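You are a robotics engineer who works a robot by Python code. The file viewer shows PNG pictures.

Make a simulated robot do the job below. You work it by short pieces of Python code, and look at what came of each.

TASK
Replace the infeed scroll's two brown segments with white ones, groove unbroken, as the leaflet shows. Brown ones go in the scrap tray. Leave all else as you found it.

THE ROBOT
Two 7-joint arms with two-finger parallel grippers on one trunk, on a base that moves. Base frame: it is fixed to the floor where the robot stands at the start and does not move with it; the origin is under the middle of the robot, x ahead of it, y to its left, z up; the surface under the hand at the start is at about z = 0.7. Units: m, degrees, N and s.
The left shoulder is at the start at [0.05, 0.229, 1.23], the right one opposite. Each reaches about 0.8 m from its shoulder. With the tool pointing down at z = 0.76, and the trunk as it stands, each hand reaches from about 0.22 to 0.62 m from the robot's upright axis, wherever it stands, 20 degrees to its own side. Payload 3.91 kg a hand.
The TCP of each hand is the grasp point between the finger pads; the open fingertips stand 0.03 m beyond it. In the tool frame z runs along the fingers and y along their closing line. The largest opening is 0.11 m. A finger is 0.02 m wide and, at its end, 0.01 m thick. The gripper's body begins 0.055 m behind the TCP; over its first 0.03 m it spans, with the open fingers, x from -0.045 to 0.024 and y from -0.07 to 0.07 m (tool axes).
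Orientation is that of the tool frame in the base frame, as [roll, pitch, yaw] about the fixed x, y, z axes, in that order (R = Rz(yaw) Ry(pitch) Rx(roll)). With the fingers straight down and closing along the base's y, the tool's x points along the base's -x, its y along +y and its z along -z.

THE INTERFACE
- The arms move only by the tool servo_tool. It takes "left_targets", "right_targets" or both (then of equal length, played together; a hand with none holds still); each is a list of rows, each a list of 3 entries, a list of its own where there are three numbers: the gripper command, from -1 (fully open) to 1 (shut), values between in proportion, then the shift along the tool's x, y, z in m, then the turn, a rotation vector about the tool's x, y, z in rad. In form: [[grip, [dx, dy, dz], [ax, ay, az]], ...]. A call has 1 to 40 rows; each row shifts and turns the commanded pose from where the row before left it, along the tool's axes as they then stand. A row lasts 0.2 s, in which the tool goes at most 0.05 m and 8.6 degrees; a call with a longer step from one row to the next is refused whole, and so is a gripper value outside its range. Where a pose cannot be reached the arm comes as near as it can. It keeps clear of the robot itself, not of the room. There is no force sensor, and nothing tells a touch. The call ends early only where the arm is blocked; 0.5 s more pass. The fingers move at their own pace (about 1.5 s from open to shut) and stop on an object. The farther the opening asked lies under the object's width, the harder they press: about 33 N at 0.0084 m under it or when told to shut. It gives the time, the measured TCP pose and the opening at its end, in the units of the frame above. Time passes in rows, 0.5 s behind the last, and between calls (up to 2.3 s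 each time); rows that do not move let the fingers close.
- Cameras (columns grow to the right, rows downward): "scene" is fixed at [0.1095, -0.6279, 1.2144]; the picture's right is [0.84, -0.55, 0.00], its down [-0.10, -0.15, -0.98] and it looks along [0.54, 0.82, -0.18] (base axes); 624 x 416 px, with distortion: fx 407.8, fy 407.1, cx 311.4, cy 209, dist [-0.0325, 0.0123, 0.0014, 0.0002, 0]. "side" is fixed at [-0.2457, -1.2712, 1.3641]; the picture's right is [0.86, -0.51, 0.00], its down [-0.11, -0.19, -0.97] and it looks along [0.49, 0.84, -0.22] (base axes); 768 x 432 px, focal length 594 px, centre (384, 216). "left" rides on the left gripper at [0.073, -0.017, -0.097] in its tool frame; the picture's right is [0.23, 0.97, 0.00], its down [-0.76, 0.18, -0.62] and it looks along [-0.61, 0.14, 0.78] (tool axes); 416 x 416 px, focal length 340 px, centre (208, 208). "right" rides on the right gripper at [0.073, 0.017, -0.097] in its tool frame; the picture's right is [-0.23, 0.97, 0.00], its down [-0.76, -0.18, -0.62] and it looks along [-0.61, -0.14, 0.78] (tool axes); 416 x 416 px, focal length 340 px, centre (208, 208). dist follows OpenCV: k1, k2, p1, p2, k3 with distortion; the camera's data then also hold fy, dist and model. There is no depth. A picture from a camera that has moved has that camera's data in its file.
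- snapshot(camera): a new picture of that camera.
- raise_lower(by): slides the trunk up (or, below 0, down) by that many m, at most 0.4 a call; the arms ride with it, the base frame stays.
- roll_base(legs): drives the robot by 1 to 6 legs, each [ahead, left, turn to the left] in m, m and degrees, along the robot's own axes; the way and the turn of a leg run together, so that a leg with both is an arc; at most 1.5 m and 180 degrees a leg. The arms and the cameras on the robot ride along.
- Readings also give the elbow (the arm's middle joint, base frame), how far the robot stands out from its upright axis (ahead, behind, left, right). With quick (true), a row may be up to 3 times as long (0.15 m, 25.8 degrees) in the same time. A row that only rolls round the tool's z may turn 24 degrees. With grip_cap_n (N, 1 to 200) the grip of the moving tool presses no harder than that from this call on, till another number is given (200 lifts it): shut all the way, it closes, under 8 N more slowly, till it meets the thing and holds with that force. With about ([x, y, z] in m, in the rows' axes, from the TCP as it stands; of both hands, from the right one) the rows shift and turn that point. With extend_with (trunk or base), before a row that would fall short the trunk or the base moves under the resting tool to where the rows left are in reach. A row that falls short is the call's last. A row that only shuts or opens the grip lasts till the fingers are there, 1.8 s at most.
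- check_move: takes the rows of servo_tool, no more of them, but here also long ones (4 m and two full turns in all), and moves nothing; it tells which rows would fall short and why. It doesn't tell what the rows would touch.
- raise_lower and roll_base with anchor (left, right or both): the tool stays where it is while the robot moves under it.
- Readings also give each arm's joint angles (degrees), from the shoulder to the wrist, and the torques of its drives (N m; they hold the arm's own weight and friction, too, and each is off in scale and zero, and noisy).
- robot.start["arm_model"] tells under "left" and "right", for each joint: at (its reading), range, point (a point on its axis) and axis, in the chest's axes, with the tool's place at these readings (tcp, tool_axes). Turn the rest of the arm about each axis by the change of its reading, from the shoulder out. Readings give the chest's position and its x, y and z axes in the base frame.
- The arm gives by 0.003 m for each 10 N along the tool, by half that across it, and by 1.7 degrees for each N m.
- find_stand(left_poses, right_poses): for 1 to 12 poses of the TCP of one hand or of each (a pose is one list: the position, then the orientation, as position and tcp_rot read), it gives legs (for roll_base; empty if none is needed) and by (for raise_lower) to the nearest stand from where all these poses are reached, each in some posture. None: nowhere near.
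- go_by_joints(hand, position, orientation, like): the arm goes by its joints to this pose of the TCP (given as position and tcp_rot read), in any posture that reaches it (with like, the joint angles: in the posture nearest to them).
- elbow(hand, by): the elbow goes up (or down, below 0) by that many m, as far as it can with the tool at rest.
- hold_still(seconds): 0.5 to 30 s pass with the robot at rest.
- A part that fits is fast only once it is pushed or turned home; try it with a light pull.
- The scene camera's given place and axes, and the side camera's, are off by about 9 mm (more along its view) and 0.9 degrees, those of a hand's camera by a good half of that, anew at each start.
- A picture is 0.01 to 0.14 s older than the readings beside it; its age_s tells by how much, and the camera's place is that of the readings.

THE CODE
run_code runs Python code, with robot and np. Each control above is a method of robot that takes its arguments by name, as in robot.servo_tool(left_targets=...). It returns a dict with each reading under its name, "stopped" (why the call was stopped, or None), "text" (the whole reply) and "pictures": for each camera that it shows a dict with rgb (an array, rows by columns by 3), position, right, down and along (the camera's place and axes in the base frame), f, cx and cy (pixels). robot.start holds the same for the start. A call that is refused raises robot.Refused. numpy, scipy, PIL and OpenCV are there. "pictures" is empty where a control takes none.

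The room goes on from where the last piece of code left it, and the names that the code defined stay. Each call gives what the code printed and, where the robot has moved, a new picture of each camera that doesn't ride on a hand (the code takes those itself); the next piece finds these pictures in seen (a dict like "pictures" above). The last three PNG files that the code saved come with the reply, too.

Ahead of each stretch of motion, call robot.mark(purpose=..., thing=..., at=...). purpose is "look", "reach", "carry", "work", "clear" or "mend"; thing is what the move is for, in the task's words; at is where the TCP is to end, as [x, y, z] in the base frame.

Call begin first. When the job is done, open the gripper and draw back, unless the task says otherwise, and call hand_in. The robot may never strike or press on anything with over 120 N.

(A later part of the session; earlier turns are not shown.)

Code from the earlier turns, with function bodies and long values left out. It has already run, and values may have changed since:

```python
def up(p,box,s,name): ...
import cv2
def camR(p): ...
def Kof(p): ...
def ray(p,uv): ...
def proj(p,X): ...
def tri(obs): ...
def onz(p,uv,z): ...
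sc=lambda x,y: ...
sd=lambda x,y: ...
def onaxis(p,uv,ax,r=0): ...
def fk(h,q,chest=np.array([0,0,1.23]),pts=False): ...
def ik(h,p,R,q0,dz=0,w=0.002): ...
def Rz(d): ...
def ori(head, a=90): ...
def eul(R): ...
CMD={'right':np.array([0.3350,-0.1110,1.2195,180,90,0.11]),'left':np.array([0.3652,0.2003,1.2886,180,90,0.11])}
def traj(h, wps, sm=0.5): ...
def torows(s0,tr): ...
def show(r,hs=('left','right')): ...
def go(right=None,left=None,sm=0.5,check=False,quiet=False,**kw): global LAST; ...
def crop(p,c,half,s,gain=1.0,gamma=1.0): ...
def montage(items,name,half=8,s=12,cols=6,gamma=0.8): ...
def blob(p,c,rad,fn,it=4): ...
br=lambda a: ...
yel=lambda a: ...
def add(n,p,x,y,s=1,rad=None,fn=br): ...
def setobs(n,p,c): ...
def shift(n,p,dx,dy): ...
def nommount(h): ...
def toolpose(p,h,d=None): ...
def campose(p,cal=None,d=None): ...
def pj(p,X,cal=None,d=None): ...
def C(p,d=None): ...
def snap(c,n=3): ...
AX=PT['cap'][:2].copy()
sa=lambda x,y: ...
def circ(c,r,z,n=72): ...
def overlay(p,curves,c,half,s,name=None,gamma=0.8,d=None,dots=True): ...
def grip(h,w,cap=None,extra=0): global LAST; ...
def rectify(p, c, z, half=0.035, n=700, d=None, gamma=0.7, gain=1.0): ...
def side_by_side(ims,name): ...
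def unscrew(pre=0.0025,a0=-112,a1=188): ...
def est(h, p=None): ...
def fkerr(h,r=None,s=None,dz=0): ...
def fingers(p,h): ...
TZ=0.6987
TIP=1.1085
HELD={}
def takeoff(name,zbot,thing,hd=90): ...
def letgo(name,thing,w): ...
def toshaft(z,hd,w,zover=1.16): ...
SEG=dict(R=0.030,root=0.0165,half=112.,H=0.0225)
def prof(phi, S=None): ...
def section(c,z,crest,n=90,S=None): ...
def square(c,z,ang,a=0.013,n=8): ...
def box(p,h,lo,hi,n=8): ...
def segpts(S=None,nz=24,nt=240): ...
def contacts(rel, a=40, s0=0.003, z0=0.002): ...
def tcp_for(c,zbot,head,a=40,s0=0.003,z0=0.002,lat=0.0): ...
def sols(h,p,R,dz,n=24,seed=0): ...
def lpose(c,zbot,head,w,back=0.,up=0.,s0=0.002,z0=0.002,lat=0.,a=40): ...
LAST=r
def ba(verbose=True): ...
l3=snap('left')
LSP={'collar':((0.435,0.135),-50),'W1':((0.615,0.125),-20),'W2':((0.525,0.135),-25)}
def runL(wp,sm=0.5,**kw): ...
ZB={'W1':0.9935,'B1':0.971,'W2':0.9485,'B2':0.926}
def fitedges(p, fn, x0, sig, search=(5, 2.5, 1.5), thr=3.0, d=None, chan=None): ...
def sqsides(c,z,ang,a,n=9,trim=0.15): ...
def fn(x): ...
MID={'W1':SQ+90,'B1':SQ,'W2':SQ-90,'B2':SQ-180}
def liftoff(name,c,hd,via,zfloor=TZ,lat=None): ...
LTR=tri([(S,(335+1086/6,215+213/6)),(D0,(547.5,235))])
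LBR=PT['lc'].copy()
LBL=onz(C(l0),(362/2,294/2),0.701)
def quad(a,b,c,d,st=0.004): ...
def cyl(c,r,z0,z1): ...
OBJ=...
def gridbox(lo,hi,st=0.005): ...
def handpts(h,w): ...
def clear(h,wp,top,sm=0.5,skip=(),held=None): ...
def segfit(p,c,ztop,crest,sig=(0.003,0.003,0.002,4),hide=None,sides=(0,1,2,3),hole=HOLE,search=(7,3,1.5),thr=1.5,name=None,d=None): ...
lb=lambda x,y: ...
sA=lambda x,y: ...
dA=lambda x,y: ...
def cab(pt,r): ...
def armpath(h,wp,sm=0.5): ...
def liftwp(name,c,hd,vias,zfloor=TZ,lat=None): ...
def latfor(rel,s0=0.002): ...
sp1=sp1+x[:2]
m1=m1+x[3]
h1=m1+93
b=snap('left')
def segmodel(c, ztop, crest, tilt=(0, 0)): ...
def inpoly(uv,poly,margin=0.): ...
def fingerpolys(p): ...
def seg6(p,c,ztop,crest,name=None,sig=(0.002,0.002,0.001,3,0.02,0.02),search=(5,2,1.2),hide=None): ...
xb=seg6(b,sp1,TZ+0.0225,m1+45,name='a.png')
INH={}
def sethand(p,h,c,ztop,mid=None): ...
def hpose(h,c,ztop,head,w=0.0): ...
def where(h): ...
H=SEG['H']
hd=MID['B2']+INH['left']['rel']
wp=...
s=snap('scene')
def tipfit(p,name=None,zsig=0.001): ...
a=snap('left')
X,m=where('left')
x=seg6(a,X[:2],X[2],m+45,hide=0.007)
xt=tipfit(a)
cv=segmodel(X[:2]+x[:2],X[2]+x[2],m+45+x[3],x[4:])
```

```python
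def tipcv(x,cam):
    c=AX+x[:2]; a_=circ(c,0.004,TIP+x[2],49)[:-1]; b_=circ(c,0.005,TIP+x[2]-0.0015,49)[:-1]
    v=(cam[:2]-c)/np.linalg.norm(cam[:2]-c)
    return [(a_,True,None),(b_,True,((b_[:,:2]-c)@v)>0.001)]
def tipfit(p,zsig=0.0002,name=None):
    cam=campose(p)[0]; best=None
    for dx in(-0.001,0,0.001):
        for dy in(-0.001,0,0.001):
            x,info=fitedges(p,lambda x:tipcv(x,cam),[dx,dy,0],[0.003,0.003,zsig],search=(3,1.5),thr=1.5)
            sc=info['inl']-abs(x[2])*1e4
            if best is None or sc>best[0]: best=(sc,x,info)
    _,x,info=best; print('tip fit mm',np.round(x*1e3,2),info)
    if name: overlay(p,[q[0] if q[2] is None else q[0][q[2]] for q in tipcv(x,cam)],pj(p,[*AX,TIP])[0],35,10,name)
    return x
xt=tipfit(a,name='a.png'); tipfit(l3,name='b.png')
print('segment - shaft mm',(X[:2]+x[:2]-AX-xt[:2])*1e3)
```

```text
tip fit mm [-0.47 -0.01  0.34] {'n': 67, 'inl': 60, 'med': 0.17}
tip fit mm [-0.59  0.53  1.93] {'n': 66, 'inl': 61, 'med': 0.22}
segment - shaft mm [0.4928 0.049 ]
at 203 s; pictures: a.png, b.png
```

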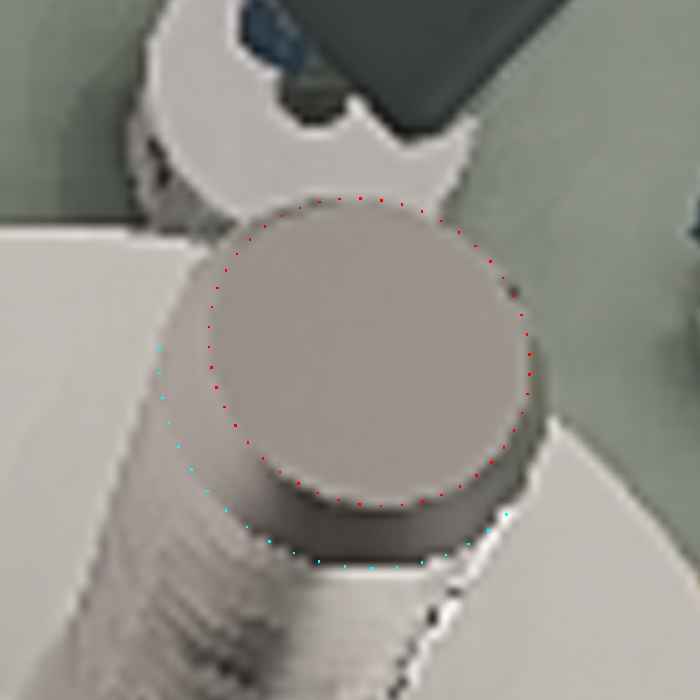

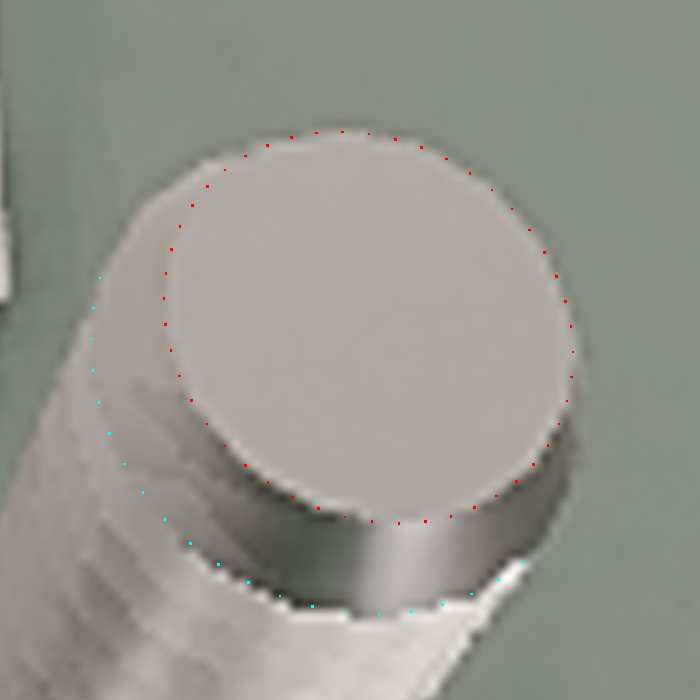

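```python
CMD['left'][:2]+=-xt[:2]
go(left=[(hpose('left',AX,1.028+H,hd),0.03),(hpose('left',AX,1.012+H,hd),0.02)],sm=0.3)
a=snap('left'); s=snap('scene'); X,m=where('left'); x=seg6(a,X[:2],X[2],m+45,hide=0.007); xt=tipfit(a)
cv=segmodel(X[:2]+x[:2],X[2]+x[2],m+45+x[3],x[4:])
side_by_side([overlay(a,[np.vstack(cv[6:10]),cv[0]],(210,150),110,3.3),overlay(s,[cv[0],cv[1]]+fingers(s,'left'),(325,225),30,12)],'a.png')
```

```text
left cmd [  0.5312  -0.0016   1.0423 -79.7319  40.       0.    ] | err mm [-0.3  0.2  0.2] deg [-0.1  -0.02 -0.17] w 0.048
   q [115.0, 27.2, -91.3, 75.7, -45.5, 61.3, -32.3] tq [14.35, 0.17, 6.01, -1.46, 0.36, -0.69, 0.03]
   t 204.6 chest [0.0006, -0.0002, 0.9599] stopped None
seg6: dxyz mm [-0.12  0.06 -0.36] dyaw 0.51 tilt [-0.45 -0.58] {'n': 145, 'inl': 129, 'med': 0.15}
tip fit mm [ 0.11 -0.23  0.31] {'n': 65, 'inl': 52, 'med': 0.27}
at 205 s; pictures: scene, side, a.png
```

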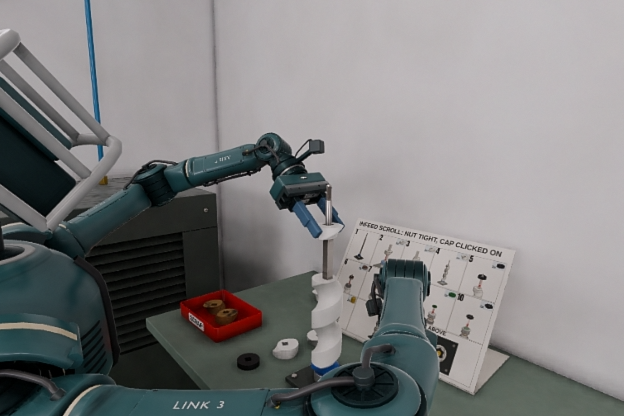

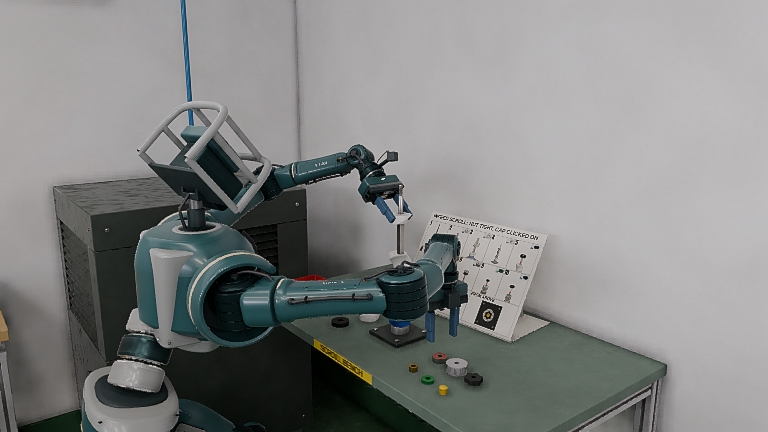

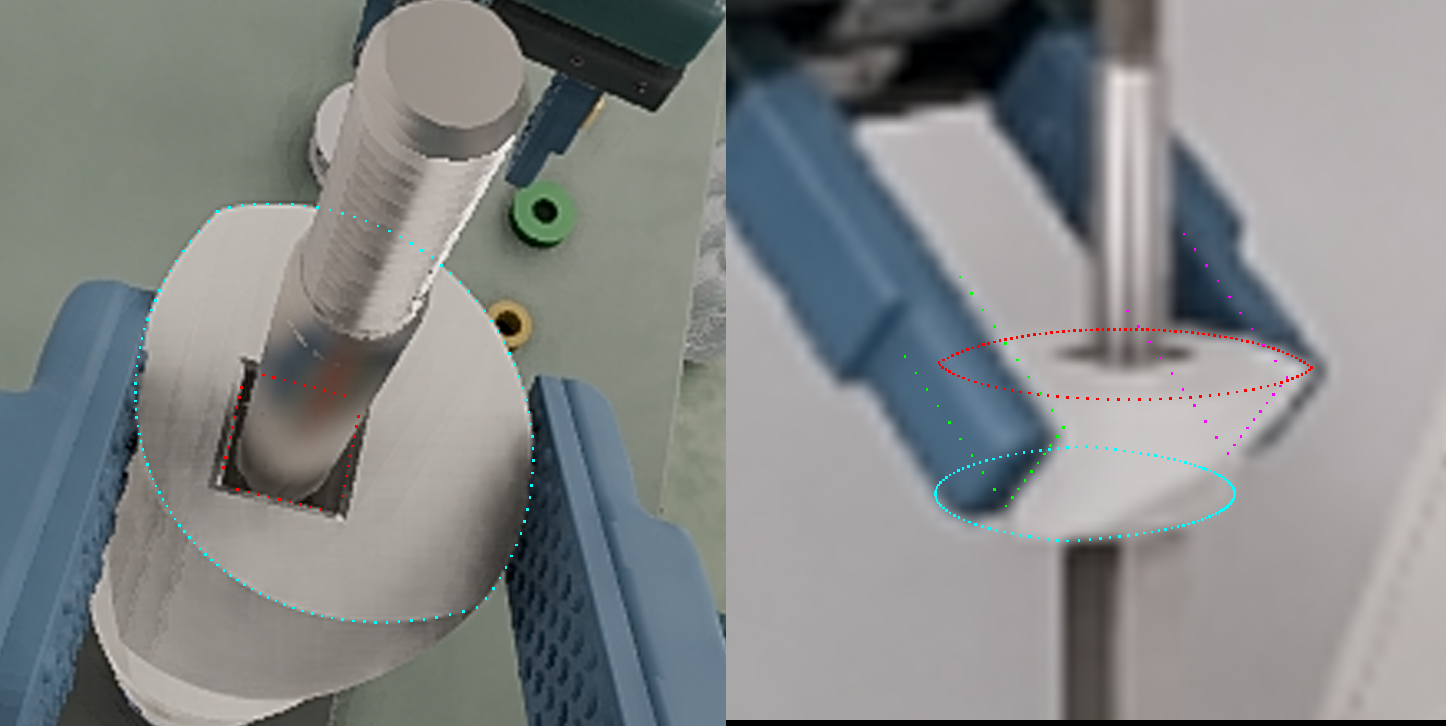

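```python
wp=[(hpose('left',AX,0.934+H,hd),0.06),(hpose('left',AX,0.9255+H,hd),0.02)]
clear('left',wp,0.926,held=0.07)
go(left=wp,sm=0.4)
a=snap('left'); s=snap('scene'); X,m=where('left'); x=seg6(a,X[:2],X[2],m+45,hide=0.0095)
side_by_side([crop(a,(210,170),110,3.3),overlay(s,[section(AX,0.926,MID['B2']-45),section(AX,0.9485,MID['B2']+45)],(325,280),30,12)],'a.png')
```

```text
{('finger', 'shaft'): (np.float64(19.7), 0.53), ('cam', 'shaft'): (np.float64(18.1), 0.83), ('finger', 'scroll'): (np.float64(3.7), 1.0)}
left cmd [  0.5312  -0.0016   0.9558 -79.7319  40.       0.    ] | err mm [-1.   0.   1.9] deg [-0.28 -0.12 -0.09] w 0.048
   q [108.2, 30.8, -95.2, 84.6, -49.3, 51.4, -34.0] tq [12.58, 0.27, 5.45, -0.39, 0.11, -0.41, -0.01]
   t 206.9 chest [0.0004, -0.0002, 0.9604] stopped None
seg6: dxyz mm [0.01 0.12 0.13] dyaw -0.02 tilt [ 1.04 -0.33] {'n': 138, 'inl': 119, 'med': 0.19}
at 207 s; pictures: scene, side, a.png
```

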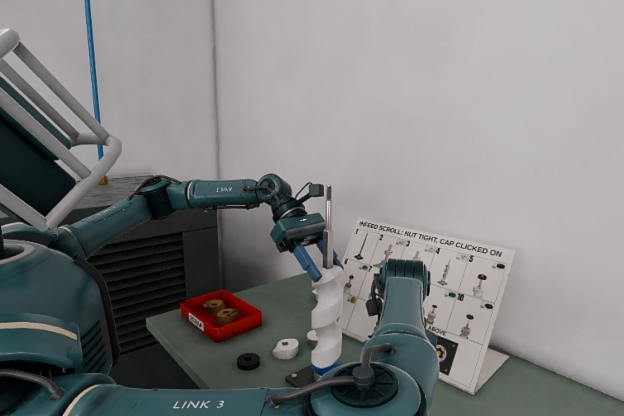

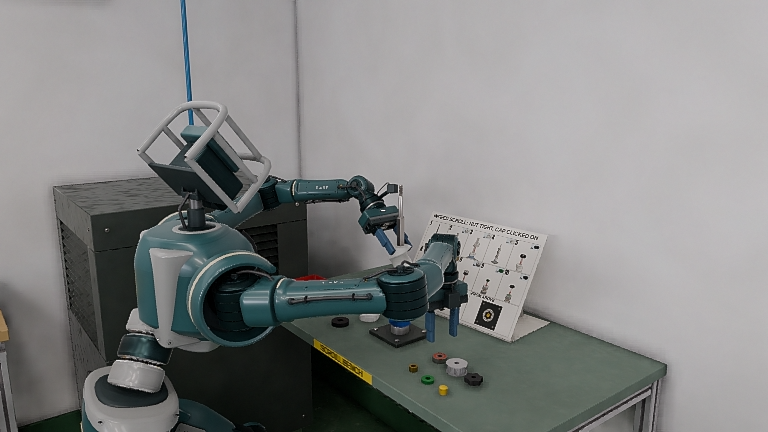

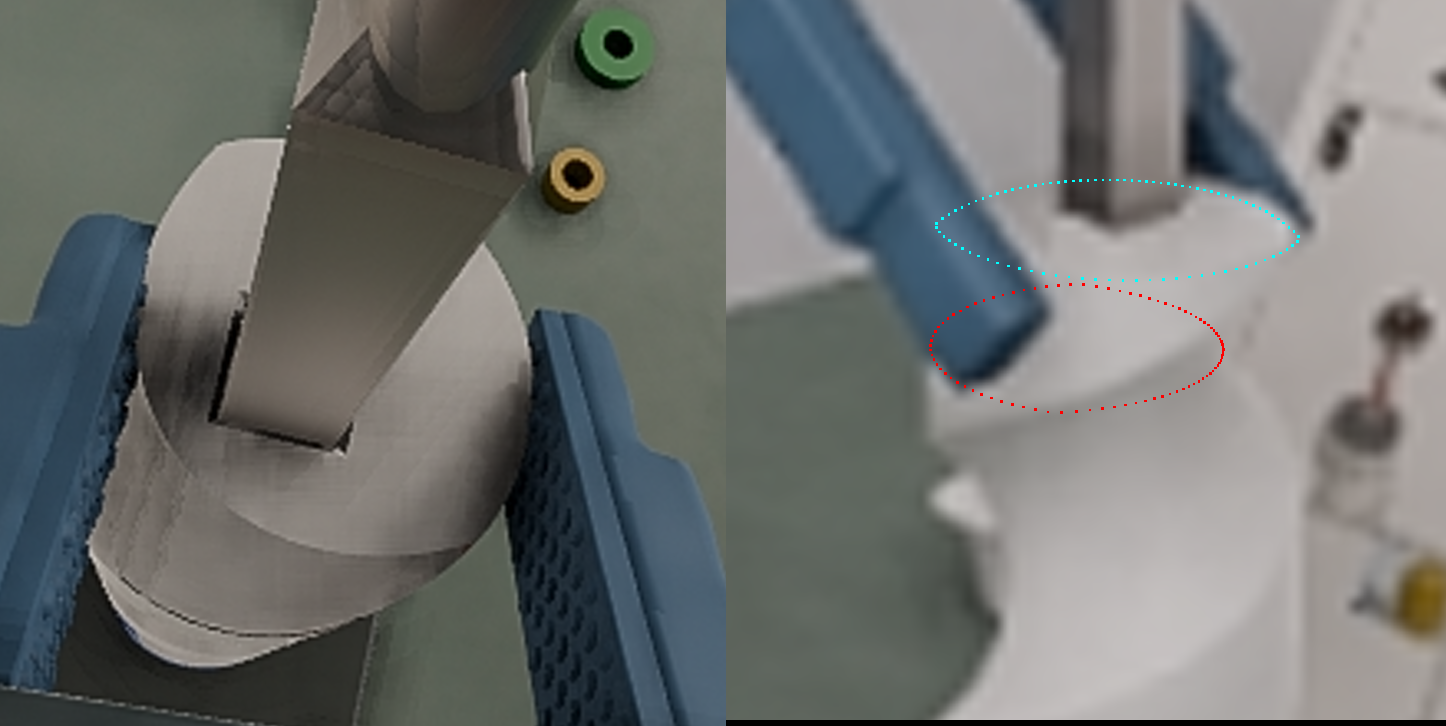

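```python
robot.mark(purpose='clear',thing='near white spare segment',at=[float(v) for v in hpose('left',AX+[-0.012,0.065],0.926+H+0.012,hd)[:3]])
grip('left',0.072); a=snap('left')
c,_=LSP['W2']; p=HELD['W2']['free']; x=seg6(p,np.array(c)+[0.001,0.0002],TZ+H,MID['W2']+45-22-3)
cW2=np.array(c)+[0.001,0.0002]+x[:2]; mW2=MID['W2']-25+x[3]; print(cW2,mW2)
latx,wd=latfor(88,0.004); h2=mW2+88
g=lpose(cW2,TZ,h2,0.072,lat=latx,s0=0.004,z0=0.002)
wp=[(hpose('left',AX+[-0.012,0.065],0.926+H+0.012,hd,0.076),0.1),(lpose(cW2,TZ+0.14,h2-12,0.078,lat=latx),0.2,40),(lpose(cW2,TZ+0.04,h2,0.078,back=0.003,lat=latx,s0=0.004),0.15)]
armpath('left',wp+[(g,0.05)]); clear('left',wp+[(g,0.05)],0.9485)
robot.mark(purpose='reach',thing='middle white segment',at=[float(v) for v in g[:3]])
runL(wp)
b=snap('left'); x=seg6(b,cW2,TZ+H,mW2+45,name='c.png',search=(8,3,1.5),sig=(0.003,0.003,0.001,3,0.003,0.003))
s=snap('scene'); side_by_side([crop(a,(210,170),110,3.3),crop(s,(327,290),50,7.2)],'a.png')
```

```text
left cmd [  0.5312  -0.0016   0.9558 -79.7319  40.       0.072 ] | err mm [-0.5 -1.1  0.7] deg [-0.3  -0.05 -0.17] w 0.0719
   q [108.0, 30.9, -95.3, 84.8, -49.4, 51.2, -34.1] tq [15.0, 0.09, 6.71, -0.52, 0.37, -0.66, 0.06]
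   t 207.7 chest [0.0006, -0.0002, 0.9603] stopped None
seg6: dxyz mm [-0.18 -0.05 -0.38] dyaw 0.38 tilt [-0.24 -0.25] {'n': 205, 'inl': 204, 'med': 0.12}
[0.5258 0.1351] -107.22180760782551
rel 88 (np.float64(20.2), [7.0, 22.5, 22.5]) (np.float64(30.0), [0.3, 2.9, 22.5])
q min [  91.   31. -115.   85. -155.   34.  -36.] max [119.  53. -95. 122. -48.  55.  83.] cab gap 0.06 err 0.001 end [  91.23   47.37 -113.55  118.53 -154.6    49.59   82.95    0.08    0.      0.27    0.44    0.96]
{('finger', 'scroll'): (np.float64(0.7), 0.02), ('finger', 'shaft'): (np.float64(20.7), 0.0), ('cam', 'shaft'): (np.float64(18.1), 0.0), ('finger', 'W2'): (np.float64(1.6), 1.0), ('body', 'collar'): (np.float64(19.1), 1.0)}
16 rows; every row is in reach
left cmd [  0.5095   0.1356   0.7676 -19.2218  40.       0.078 ] | err mm [-1.8 -1.4 -0.8] deg [ 0.03  0.09 -0.18] w 0.077
   q [103.6, 46.8, -120.0, 121.8, -147.7, 48.8, 84.7] tq [11.72, -0.15, 5.84, 0.66, -0.51, -0.19, 0.05]
   t 211.3 chest [0.0006, -0.0002, 0.9595] stopped None
seg6: dxyz mm [ 2.14  1.12 -0.33] dyaw 0.06 tilt [-0.26 -0.46] {'n': 210, 'inl': 209, 'med': 0.09}
at 211 s; pictures: scene, side, c.png, a.png
```

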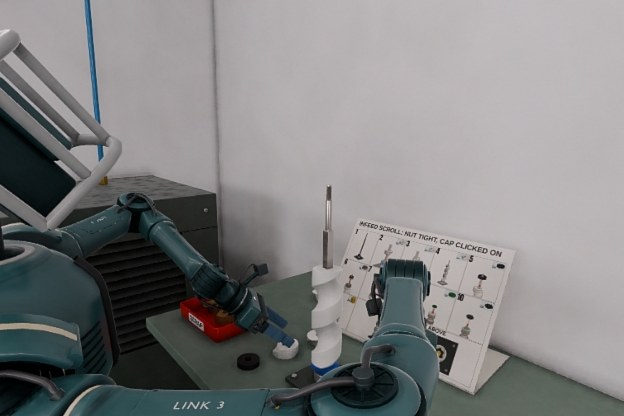

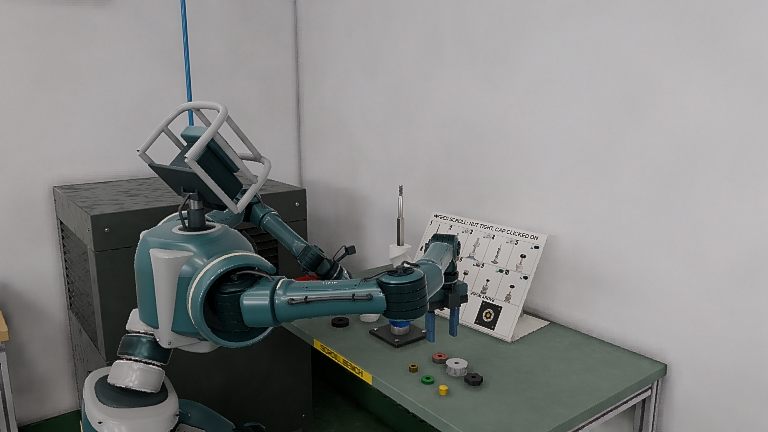

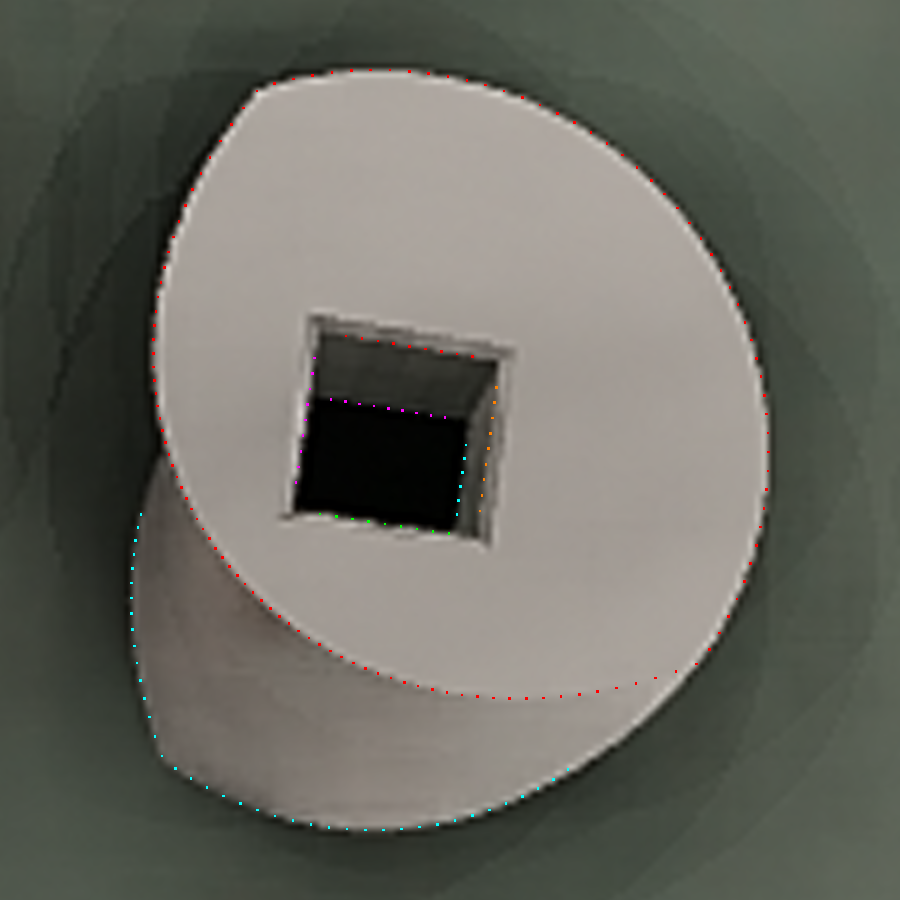

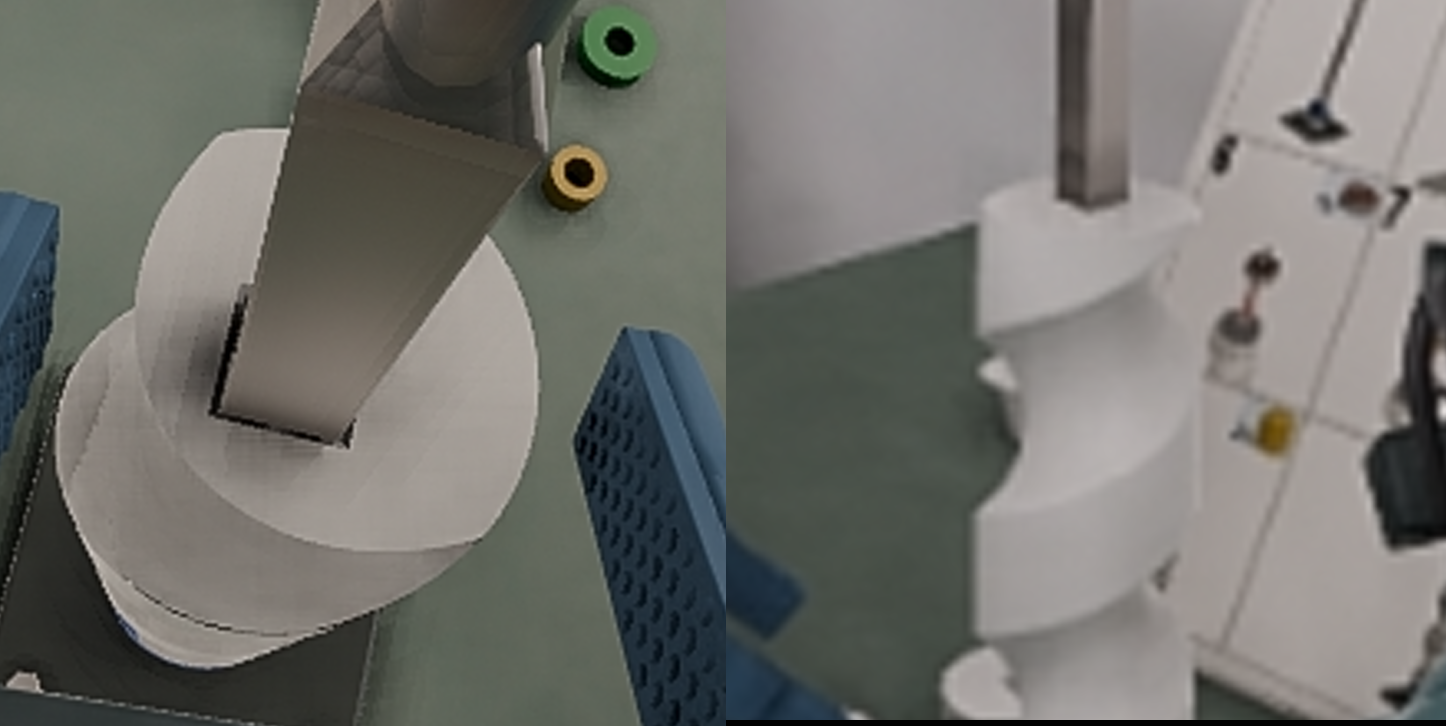

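```python
CMD['left'][:2]-=x[:2]; mW2+=x[3]
def pickL(c,m,head,lat,s0,thing,zb,w=0.072,z0=0.002):
    g=lpose(c,TZ,head,w,lat=lat,s0=s0,z0=z0)
    go(left=[(lpose(c,TZ+0.022,head,w+0.004,lat=lat,s0=s0),0.07),(g,0.05)],sm=0.4)
    robot.mark(purpose='carry',thing=thing,at=[float(v) for v in lpose(AX,zb,head,0,lat=lat)[:3]])
    grip('left',0.0); b=snap('left')
    xb=seg6(b,c,TZ+H,m+45,name='c.png',search=(7,2.5,1.2))
    sethand(b,'left',c+xb[:2],TZ+H+xb[2],m+xb[3]); return xb
def overshaft(c,mid,via,top,skip,thing,zb,hh=H):
    h0=CMD['left'][3]; hd=mid+INH['left']['rel']; u=np.array(via)-AX; u/=np.linalg.norm(u)
    wp=[(hpose('left',c,TZ+hh+0.06,h0),0.1),(hpose('left',via,TIP+hh+0.01,h0+(hd-h0)*0.8),0.24,36),(hpose('left',AX+0.02*u,TIP+hh+0.025,hd),0.18,36),(hpose('left',AX,TIP+hh+0.008,hd),0.06)]
    o=armpath('left',wp); clear('left',wp,top,skip=skip,held=LAST['left_grip_width']); assert o[:,7].min()>0.012
    robot.mark(purpose='carry',thing=thing,at=[float(v) for v in hpose('left',AX,zb+hh,hd)[:3]])
    runL(wp)
    a=snap('left'); s=snap('scene'); X,m=where('left'); return a,s,X,m
xb=pickL(cW2,mW2,h2,latx,0.004,'middle white segment',ZB['W2'])
assert np.abs(xb[4:]).max()<0.035
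OBJ.pop('W2')
a,s,X,m=overshaft(cW2,MID['W2'],(0.51,0.10),0.9485,(),'middle white segment',ZB['W2'])
def checkover(a,s,X,m):
    x=seg6(a,X[:2],X[2],m+45); cv=segmodel(X[:2]+x[:2],X[2]+x[2],m+45+x[3],x[4:])
    side_by_side([overlay(a,[circ(AX,0.004,TIP,24),np.vstack(cv[6:10])],(200,180),100,3.6),overlay(s,[cv[0],cv[1],np.vstack(cv[10:]),circ(AX,0.004,TIP,24)],(329,175),30,12)],'a.png'); return x
x=checkover(a,s,X,m)
```

```text
left cmd [  0.5124   0.1347   0.7276 -19.2218  40.       0.072 ] | err mm [ 1.2  0.7 -0.5] deg [ 0.13  0.17 -0.1 ] w 0.0725
   q [97.2, 45.5, -120.3, 118.3, -154.9, 47.4, 87.6] tq [12.07, -0.79, 6.07, 0.99, -0.61, -0.05, 0.11]
   t 212.8 chest [-0.0, -0.0003, 0.9585] stopped None
left cmd [  0.5124   0.1347   0.7276 -19.2218  40.       0.    ] | err mm [ 1.2  0.6 -0.4] deg [ 0.13  0.17 -0.1 ] w 0.0489
   q [97.1, 45.5, -120.3, 118.3, -154.9, 47.4, 87.7] tq [12.02, -0.07, 5.75, 1.3, -0.56, -0.07, 0.05]
   t 214.0 chest [-0.0, -0.0003, 0.9585] stopped None
seg6: dxyz mm [-0.43  0.27 -0.63] dyaw -0.02 tilt [-0.16 -0.39] {'n': 204, 'inl': 200, 'med': 0.12}
in hand {'p': array([ 0.0023, -0.005 ,  0.0138]), 'rel': np.float64(87.95097587826156)}
q min [  97.    4. -120.   70. -155.   48.   66.] max [141.  47. -98. 123. -89.  86.  88.] cab gap 0.085 err 0.0 end [138.64   3.76 -98.95  69.69 -89.68  84.85  69.51   0.34   0.     0.26   0.23   1.19]
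{('body', 'collar'): (np.float64(19.1), 0.0), ('finger', 'shaft'): (np.float64(19.2), 1.0)}
19 rows; every row is in reach
left cmd [ 0.5273 -0.0194  1.1461  5.351  40.      0.    ] | err mm [ 0.2 -0.1  0.9] deg [-0.14  0.09 -0.1 ] w 0.0489
   q [139.2, 3.7, -99.8, 69.5, -88.9, 84.1, 69.2] tq [11.47, 3.72, 3.66, -3.11, -0.77, -0.33, 0.07]
   t 218.2 chest [0.0012, 0.0, 0.9602] stopped None
seg6: dxyz mm [ 0.16  0.03 -0.11] dyaw -0.11 tilt [-0.16 -0.59] {'n': 191, 'inl': 177, 'med': 0.19}
at 218 s; pictures: scene, side, c.png, a.png
```

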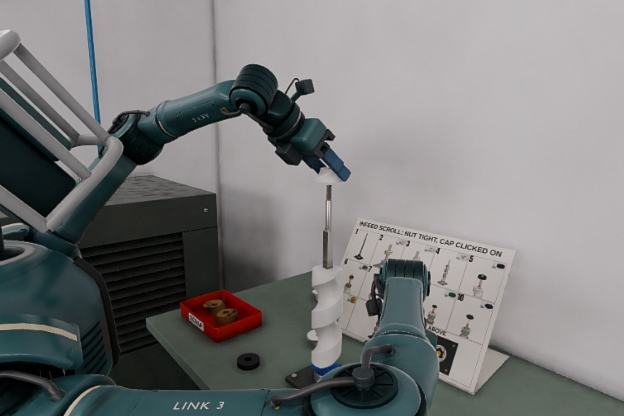

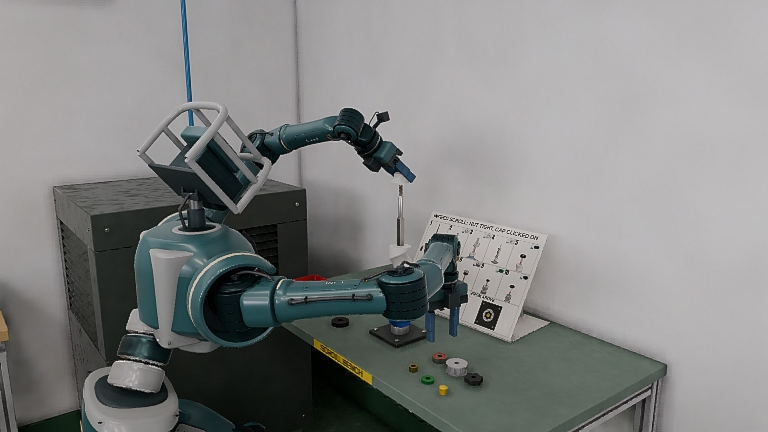

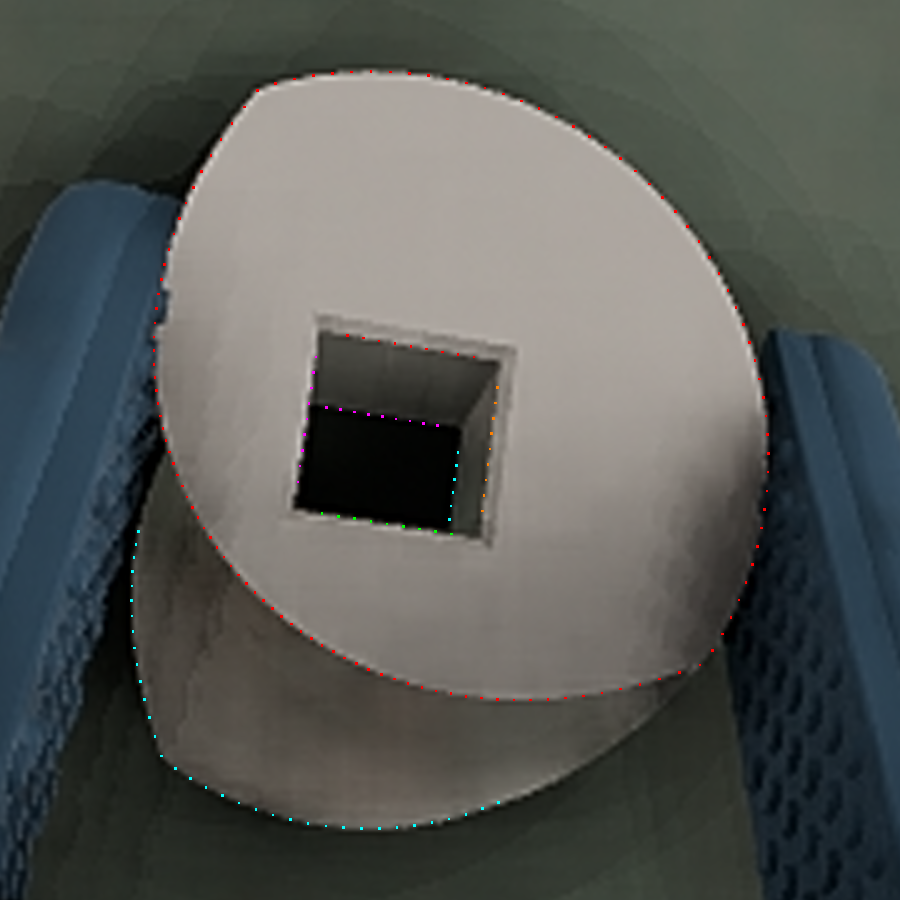

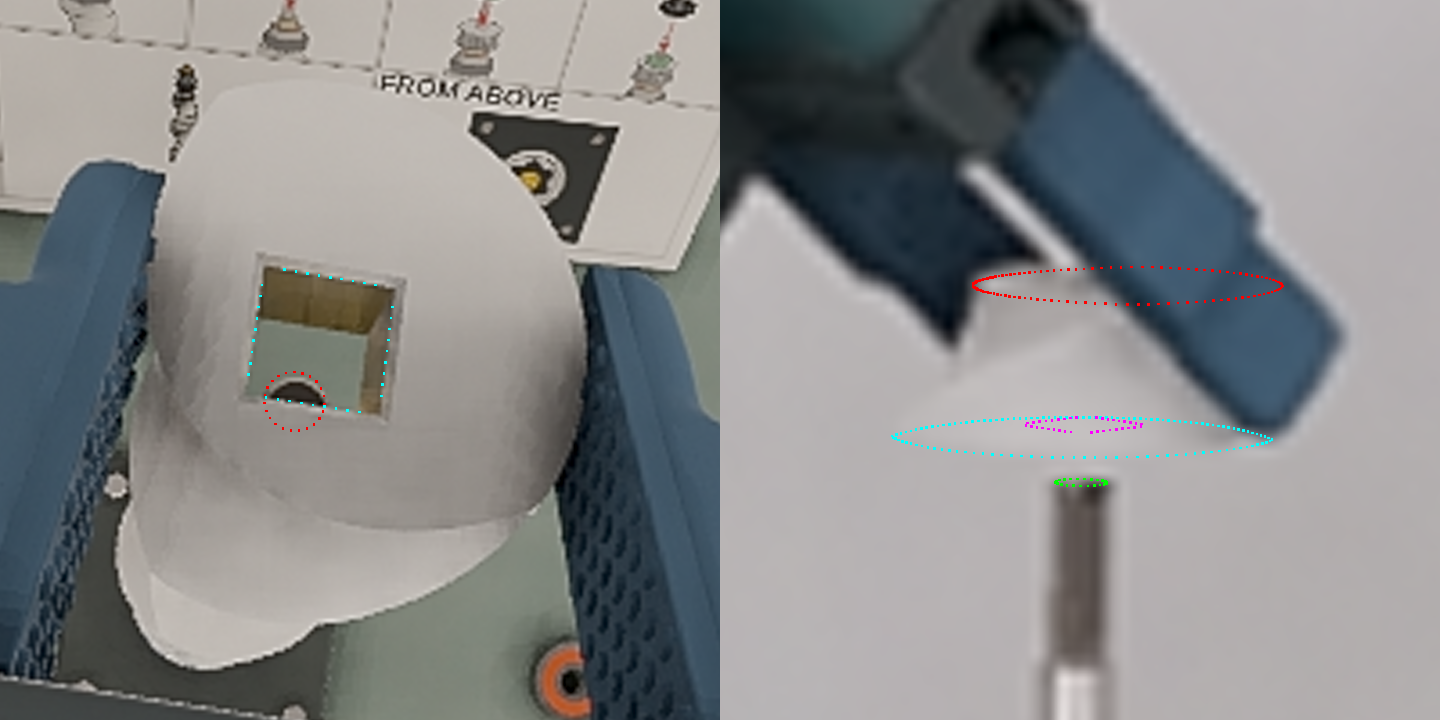

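```python
def thread1(hh=H,fit=True):
    hd=CMD['left'][3]
    go(left=[(hpose('left',AX,1.090+hh,hd),0.04),(hpose('left',AX,1.072+hh,hd),0.035),(hpose('left',AX,1.034+hh,hd),0.07)],sm=0.4)
    a=snap('left'); X,m=where('left'); xt=tipfit(a,name='b.png')
    x=seg6(a,X[:2],X[2],m+45,hide=0.007) if fit else np.zeros(6)
    off=X[:2]+x[:2]-AX-xt[:2]; print('part - shaft mm',off*1e3,'yaw',x[3]); return off,x,a
def thread2(off,zb,hh=H,stop=True):
    hd=CMD['left'][3]; CMD['left'][:2]+=off
    wp=[(hpose('left',AX,1.028+hh,hd),0.03),(hpose('left',AX,max(1.014,zb-0.0005)+hh,hd),0.022)]
    if zb<1.0: wp+=[(hpose('left',AX,zb+0.008+hh,hd),0.06),(hpose('left',AX,zb-0.0005+hh,hd),0.02)]
    go(left=wp,sm=0.3)
    a=snap('left'); s=snap('scene')
    side_by_side([crop(a,(210,170),110,3.3),crop(s,pj(s,[*AX,zb])[0],36,10)],'a.png'); return a
CMD['left'][0]+=0.0008
off,x,a=thread1()
if np.linalg.norm(off)<0.0013 and abs(x[3])<1.2:
    a=thread2(off,ZB['W2']); X,m=where('left'); x=seg6(a,X[:2],X[2],m+45,hide=0.0095)
```

```text
left cmd [ 0.5273 -0.0194  1.0636  5.351  40.      0.    ] | err mm [0.  0.9 0.1] deg [-0.    0.   -0.05] w 0.0489
   q [135.7, 6.9, -104.7, 84.2, -93.6, 78.3, 81.9] tq [11.76, 4.1, 4.27, -3.15, -0.82, -0.16, 0.1]
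   t 220.7 chest [0.0012, 0.0, 0.9606] stopped None
tip fit mm [-0.64 -0.42  0.13] {'n': 67, 'inl': 61, 'med': 0.16}
seg6: dxyz mm [ 0.14 -0.01 -0.07] dyaw 0.34 tilt [ 0.08 -0.03] {'n': 150, 'inl': 140, 'med': 0.13}
part - shaft mm [0.7781 0.4114] yaw 0.34082318211742024
left cmd [ 0.5273 -0.0194  0.9776  5.351  40.      0.    ] | err mm [-0.8  1.   1.9] deg [-0.06 -0.01 -0.03] w 0.0489
   q [130.2, 7.3, -109.3, 94.0, -101.7, 74.4, 93.9] tq [10.93, 2.77, 4.18, -2.24, -0.55, 0.04, 0.07]
   t 223.5 chest [0.0011, 0.0, 0.9607] stopped None
seg6: dxyz mm [0.09 0.03 0.07] dyaw 0.39 tilt [-0.46  0.82] {'n': 144, 'inl': 126, 'med': 0.22}
at 224 s; pictures: scene, side, b.png, a.png
```

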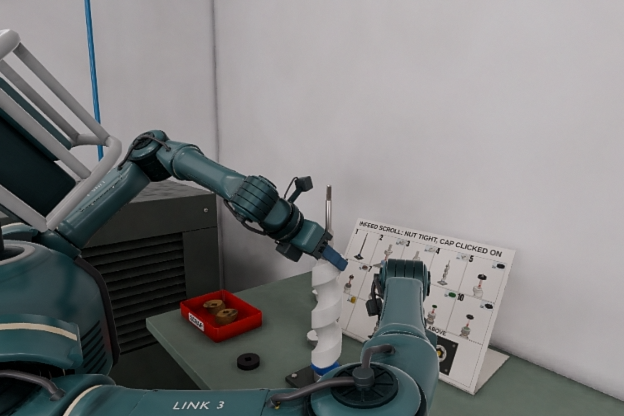

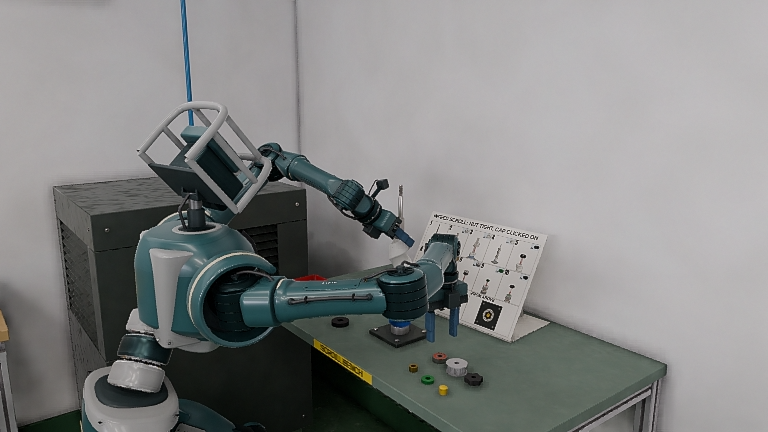

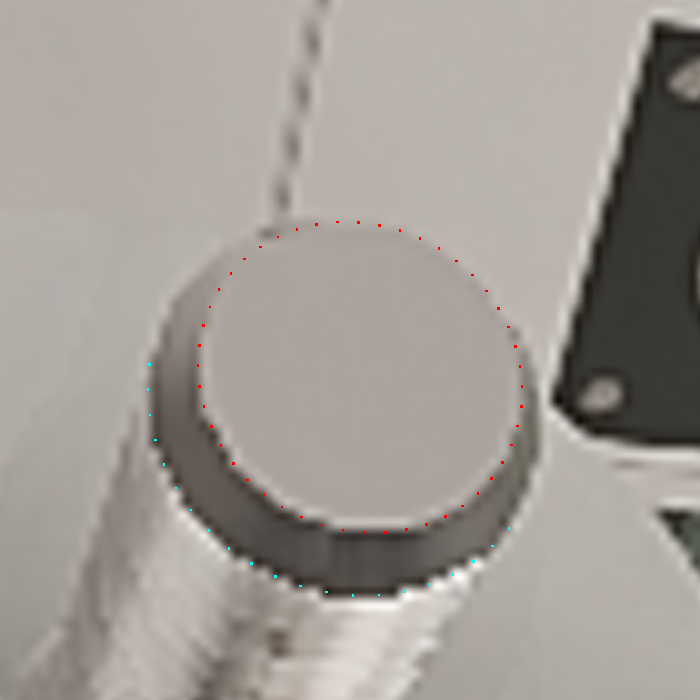

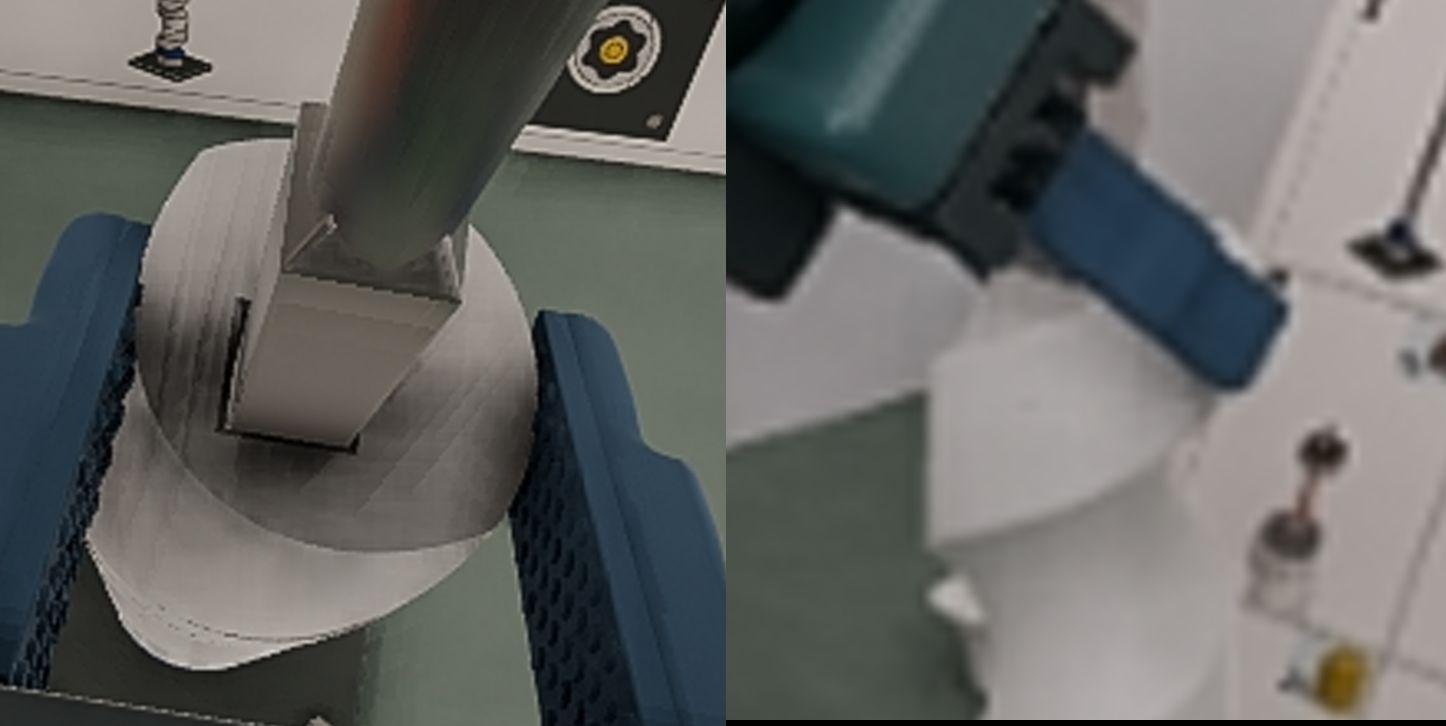

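```python
def backout(dist=0.07,up_=0.012,w=0.078):
    s=CMD['left']; f=np.array([np.cos(np.radians(s[3])),np.sin(np.radians(s[3]))])
    return [s[0]-dist*f[0],s[1]-dist*f[1],s[2]+up_,s[3],s[4],w]
bo=backout()
robot.mark(purpose='clear',thing='middle white segment',at=[float(v) for v in bo[:3]])
grip('left',0.074)
sp2=np.array([0.7635,0.3345]); m2=14.
lat2,wd=latfor(10); h2=m2+10
g=lpose(sp2,TZ,h2,0.074,lat=lat2)
wp=[(bo,0.1),(lpose((0.50,0.14),0.92,12,0.08),0.22),(lpose(sp2,TZ+0.075,h2,0.08,back=0.03),0.24),(lpose(sp2,TZ+0.04,h2,0.08,back=0.003),0.1)]
armpath('left',wp+[(g,0.05)]); clear('left',wp+[(g,0.05)],0.971)
robot.mark(purpose='reach',thing='far white spare segment',at=[float(v) for v in g[:3]])
runL(wp)
b=snap('left'); x=segfit(b,sp2,TZ+H,m2+45,search=(14,6,2.5,1.5),sig=(0.004,0.004,0.001,6))
sp2=sp2+x[:2]; m2+=x[3]; x=seg6(b,sp2,TZ+H,m2+45,name='c.png',sig=(0.003,0.003,0.001,3,0.003,0.003))
overlay(b,[np.linspace(LBL,LBL+LTR[0]-LBR,60)],(208,208),208,2,'a.png');
```

```text
left cmd [ 0.5273 -0.0194  0.9776  5.351  40.      0.074 ] | err mm [-0.5  1.   0.9] deg [-0.06 -0.01 -0.13] w 0.0737
   q [130.1, 7.3, -109.4, 94.2, -101.9, 74.4, 94.0] tq [12.72, 3.96, 5.07, -3.07, -0.7, 0.09, -0.02]
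   t 224.3 chest [0.0012, 0.0, 0.9606] stopped None
rel 10 (np.float64(30.0), [0.5, 16.6, 22.5]) (np.float64(30.0), [0.9, 2.9, 10.8])
q min [  92.    7. -128.   45. -121.   38.   75.] max [ 136.   36. -106.  119.  -99.   79.  103.] cab gap 0.147 err 0.0 end [  92.12   21.97 -127.14   44.77 -114.88   37.69   75.65    0.21    0.      0.34    0.33    0.96]
{('finger', 'scroll'): (np.float64(2.1), 0.01), ('finger', 'shaft'): (np.float64(22.1), 0.0), ('cam', 'shaft'): (np.float64(17.4), 0.0), ('finger', 'leaf'): (np.float64(24.4), 0.61), ('finger', 'sp2'): (np.float64(6.9), 1.0)}
20 rows; every row is in reach
left cmd [ 0.7475  0.3274  0.7676 24.     40.      0.08  ] | err mm [-0.4 -0.2  0.1] deg [-0.2   0.13 -0.15] w 0.0788
   q [94.8, 25.4, -120.0, 49.5, -117.4, 43.3, 71.9] tq [18.4, 0.74, 4.09, -1.37, -0.52, -0.2, 0.08]
   t 228.8 chest [-0.0008, 0.0009, 0.9615] stopped None
seg fit: dxyz mm [-1.62  0.29  0.09] dyaw 4.25 {'n': 138, 'inl': 126, 'med': 0.1}
seg6: dxyz mm [-0.07  0.02 -0.01] dyaw -0.43 tilt [-0.06 -0.43] {'n': 199, 'inl': 197, 'med': 0.1}
at 229 s; pictures: scene, side, c.png, a.png
```

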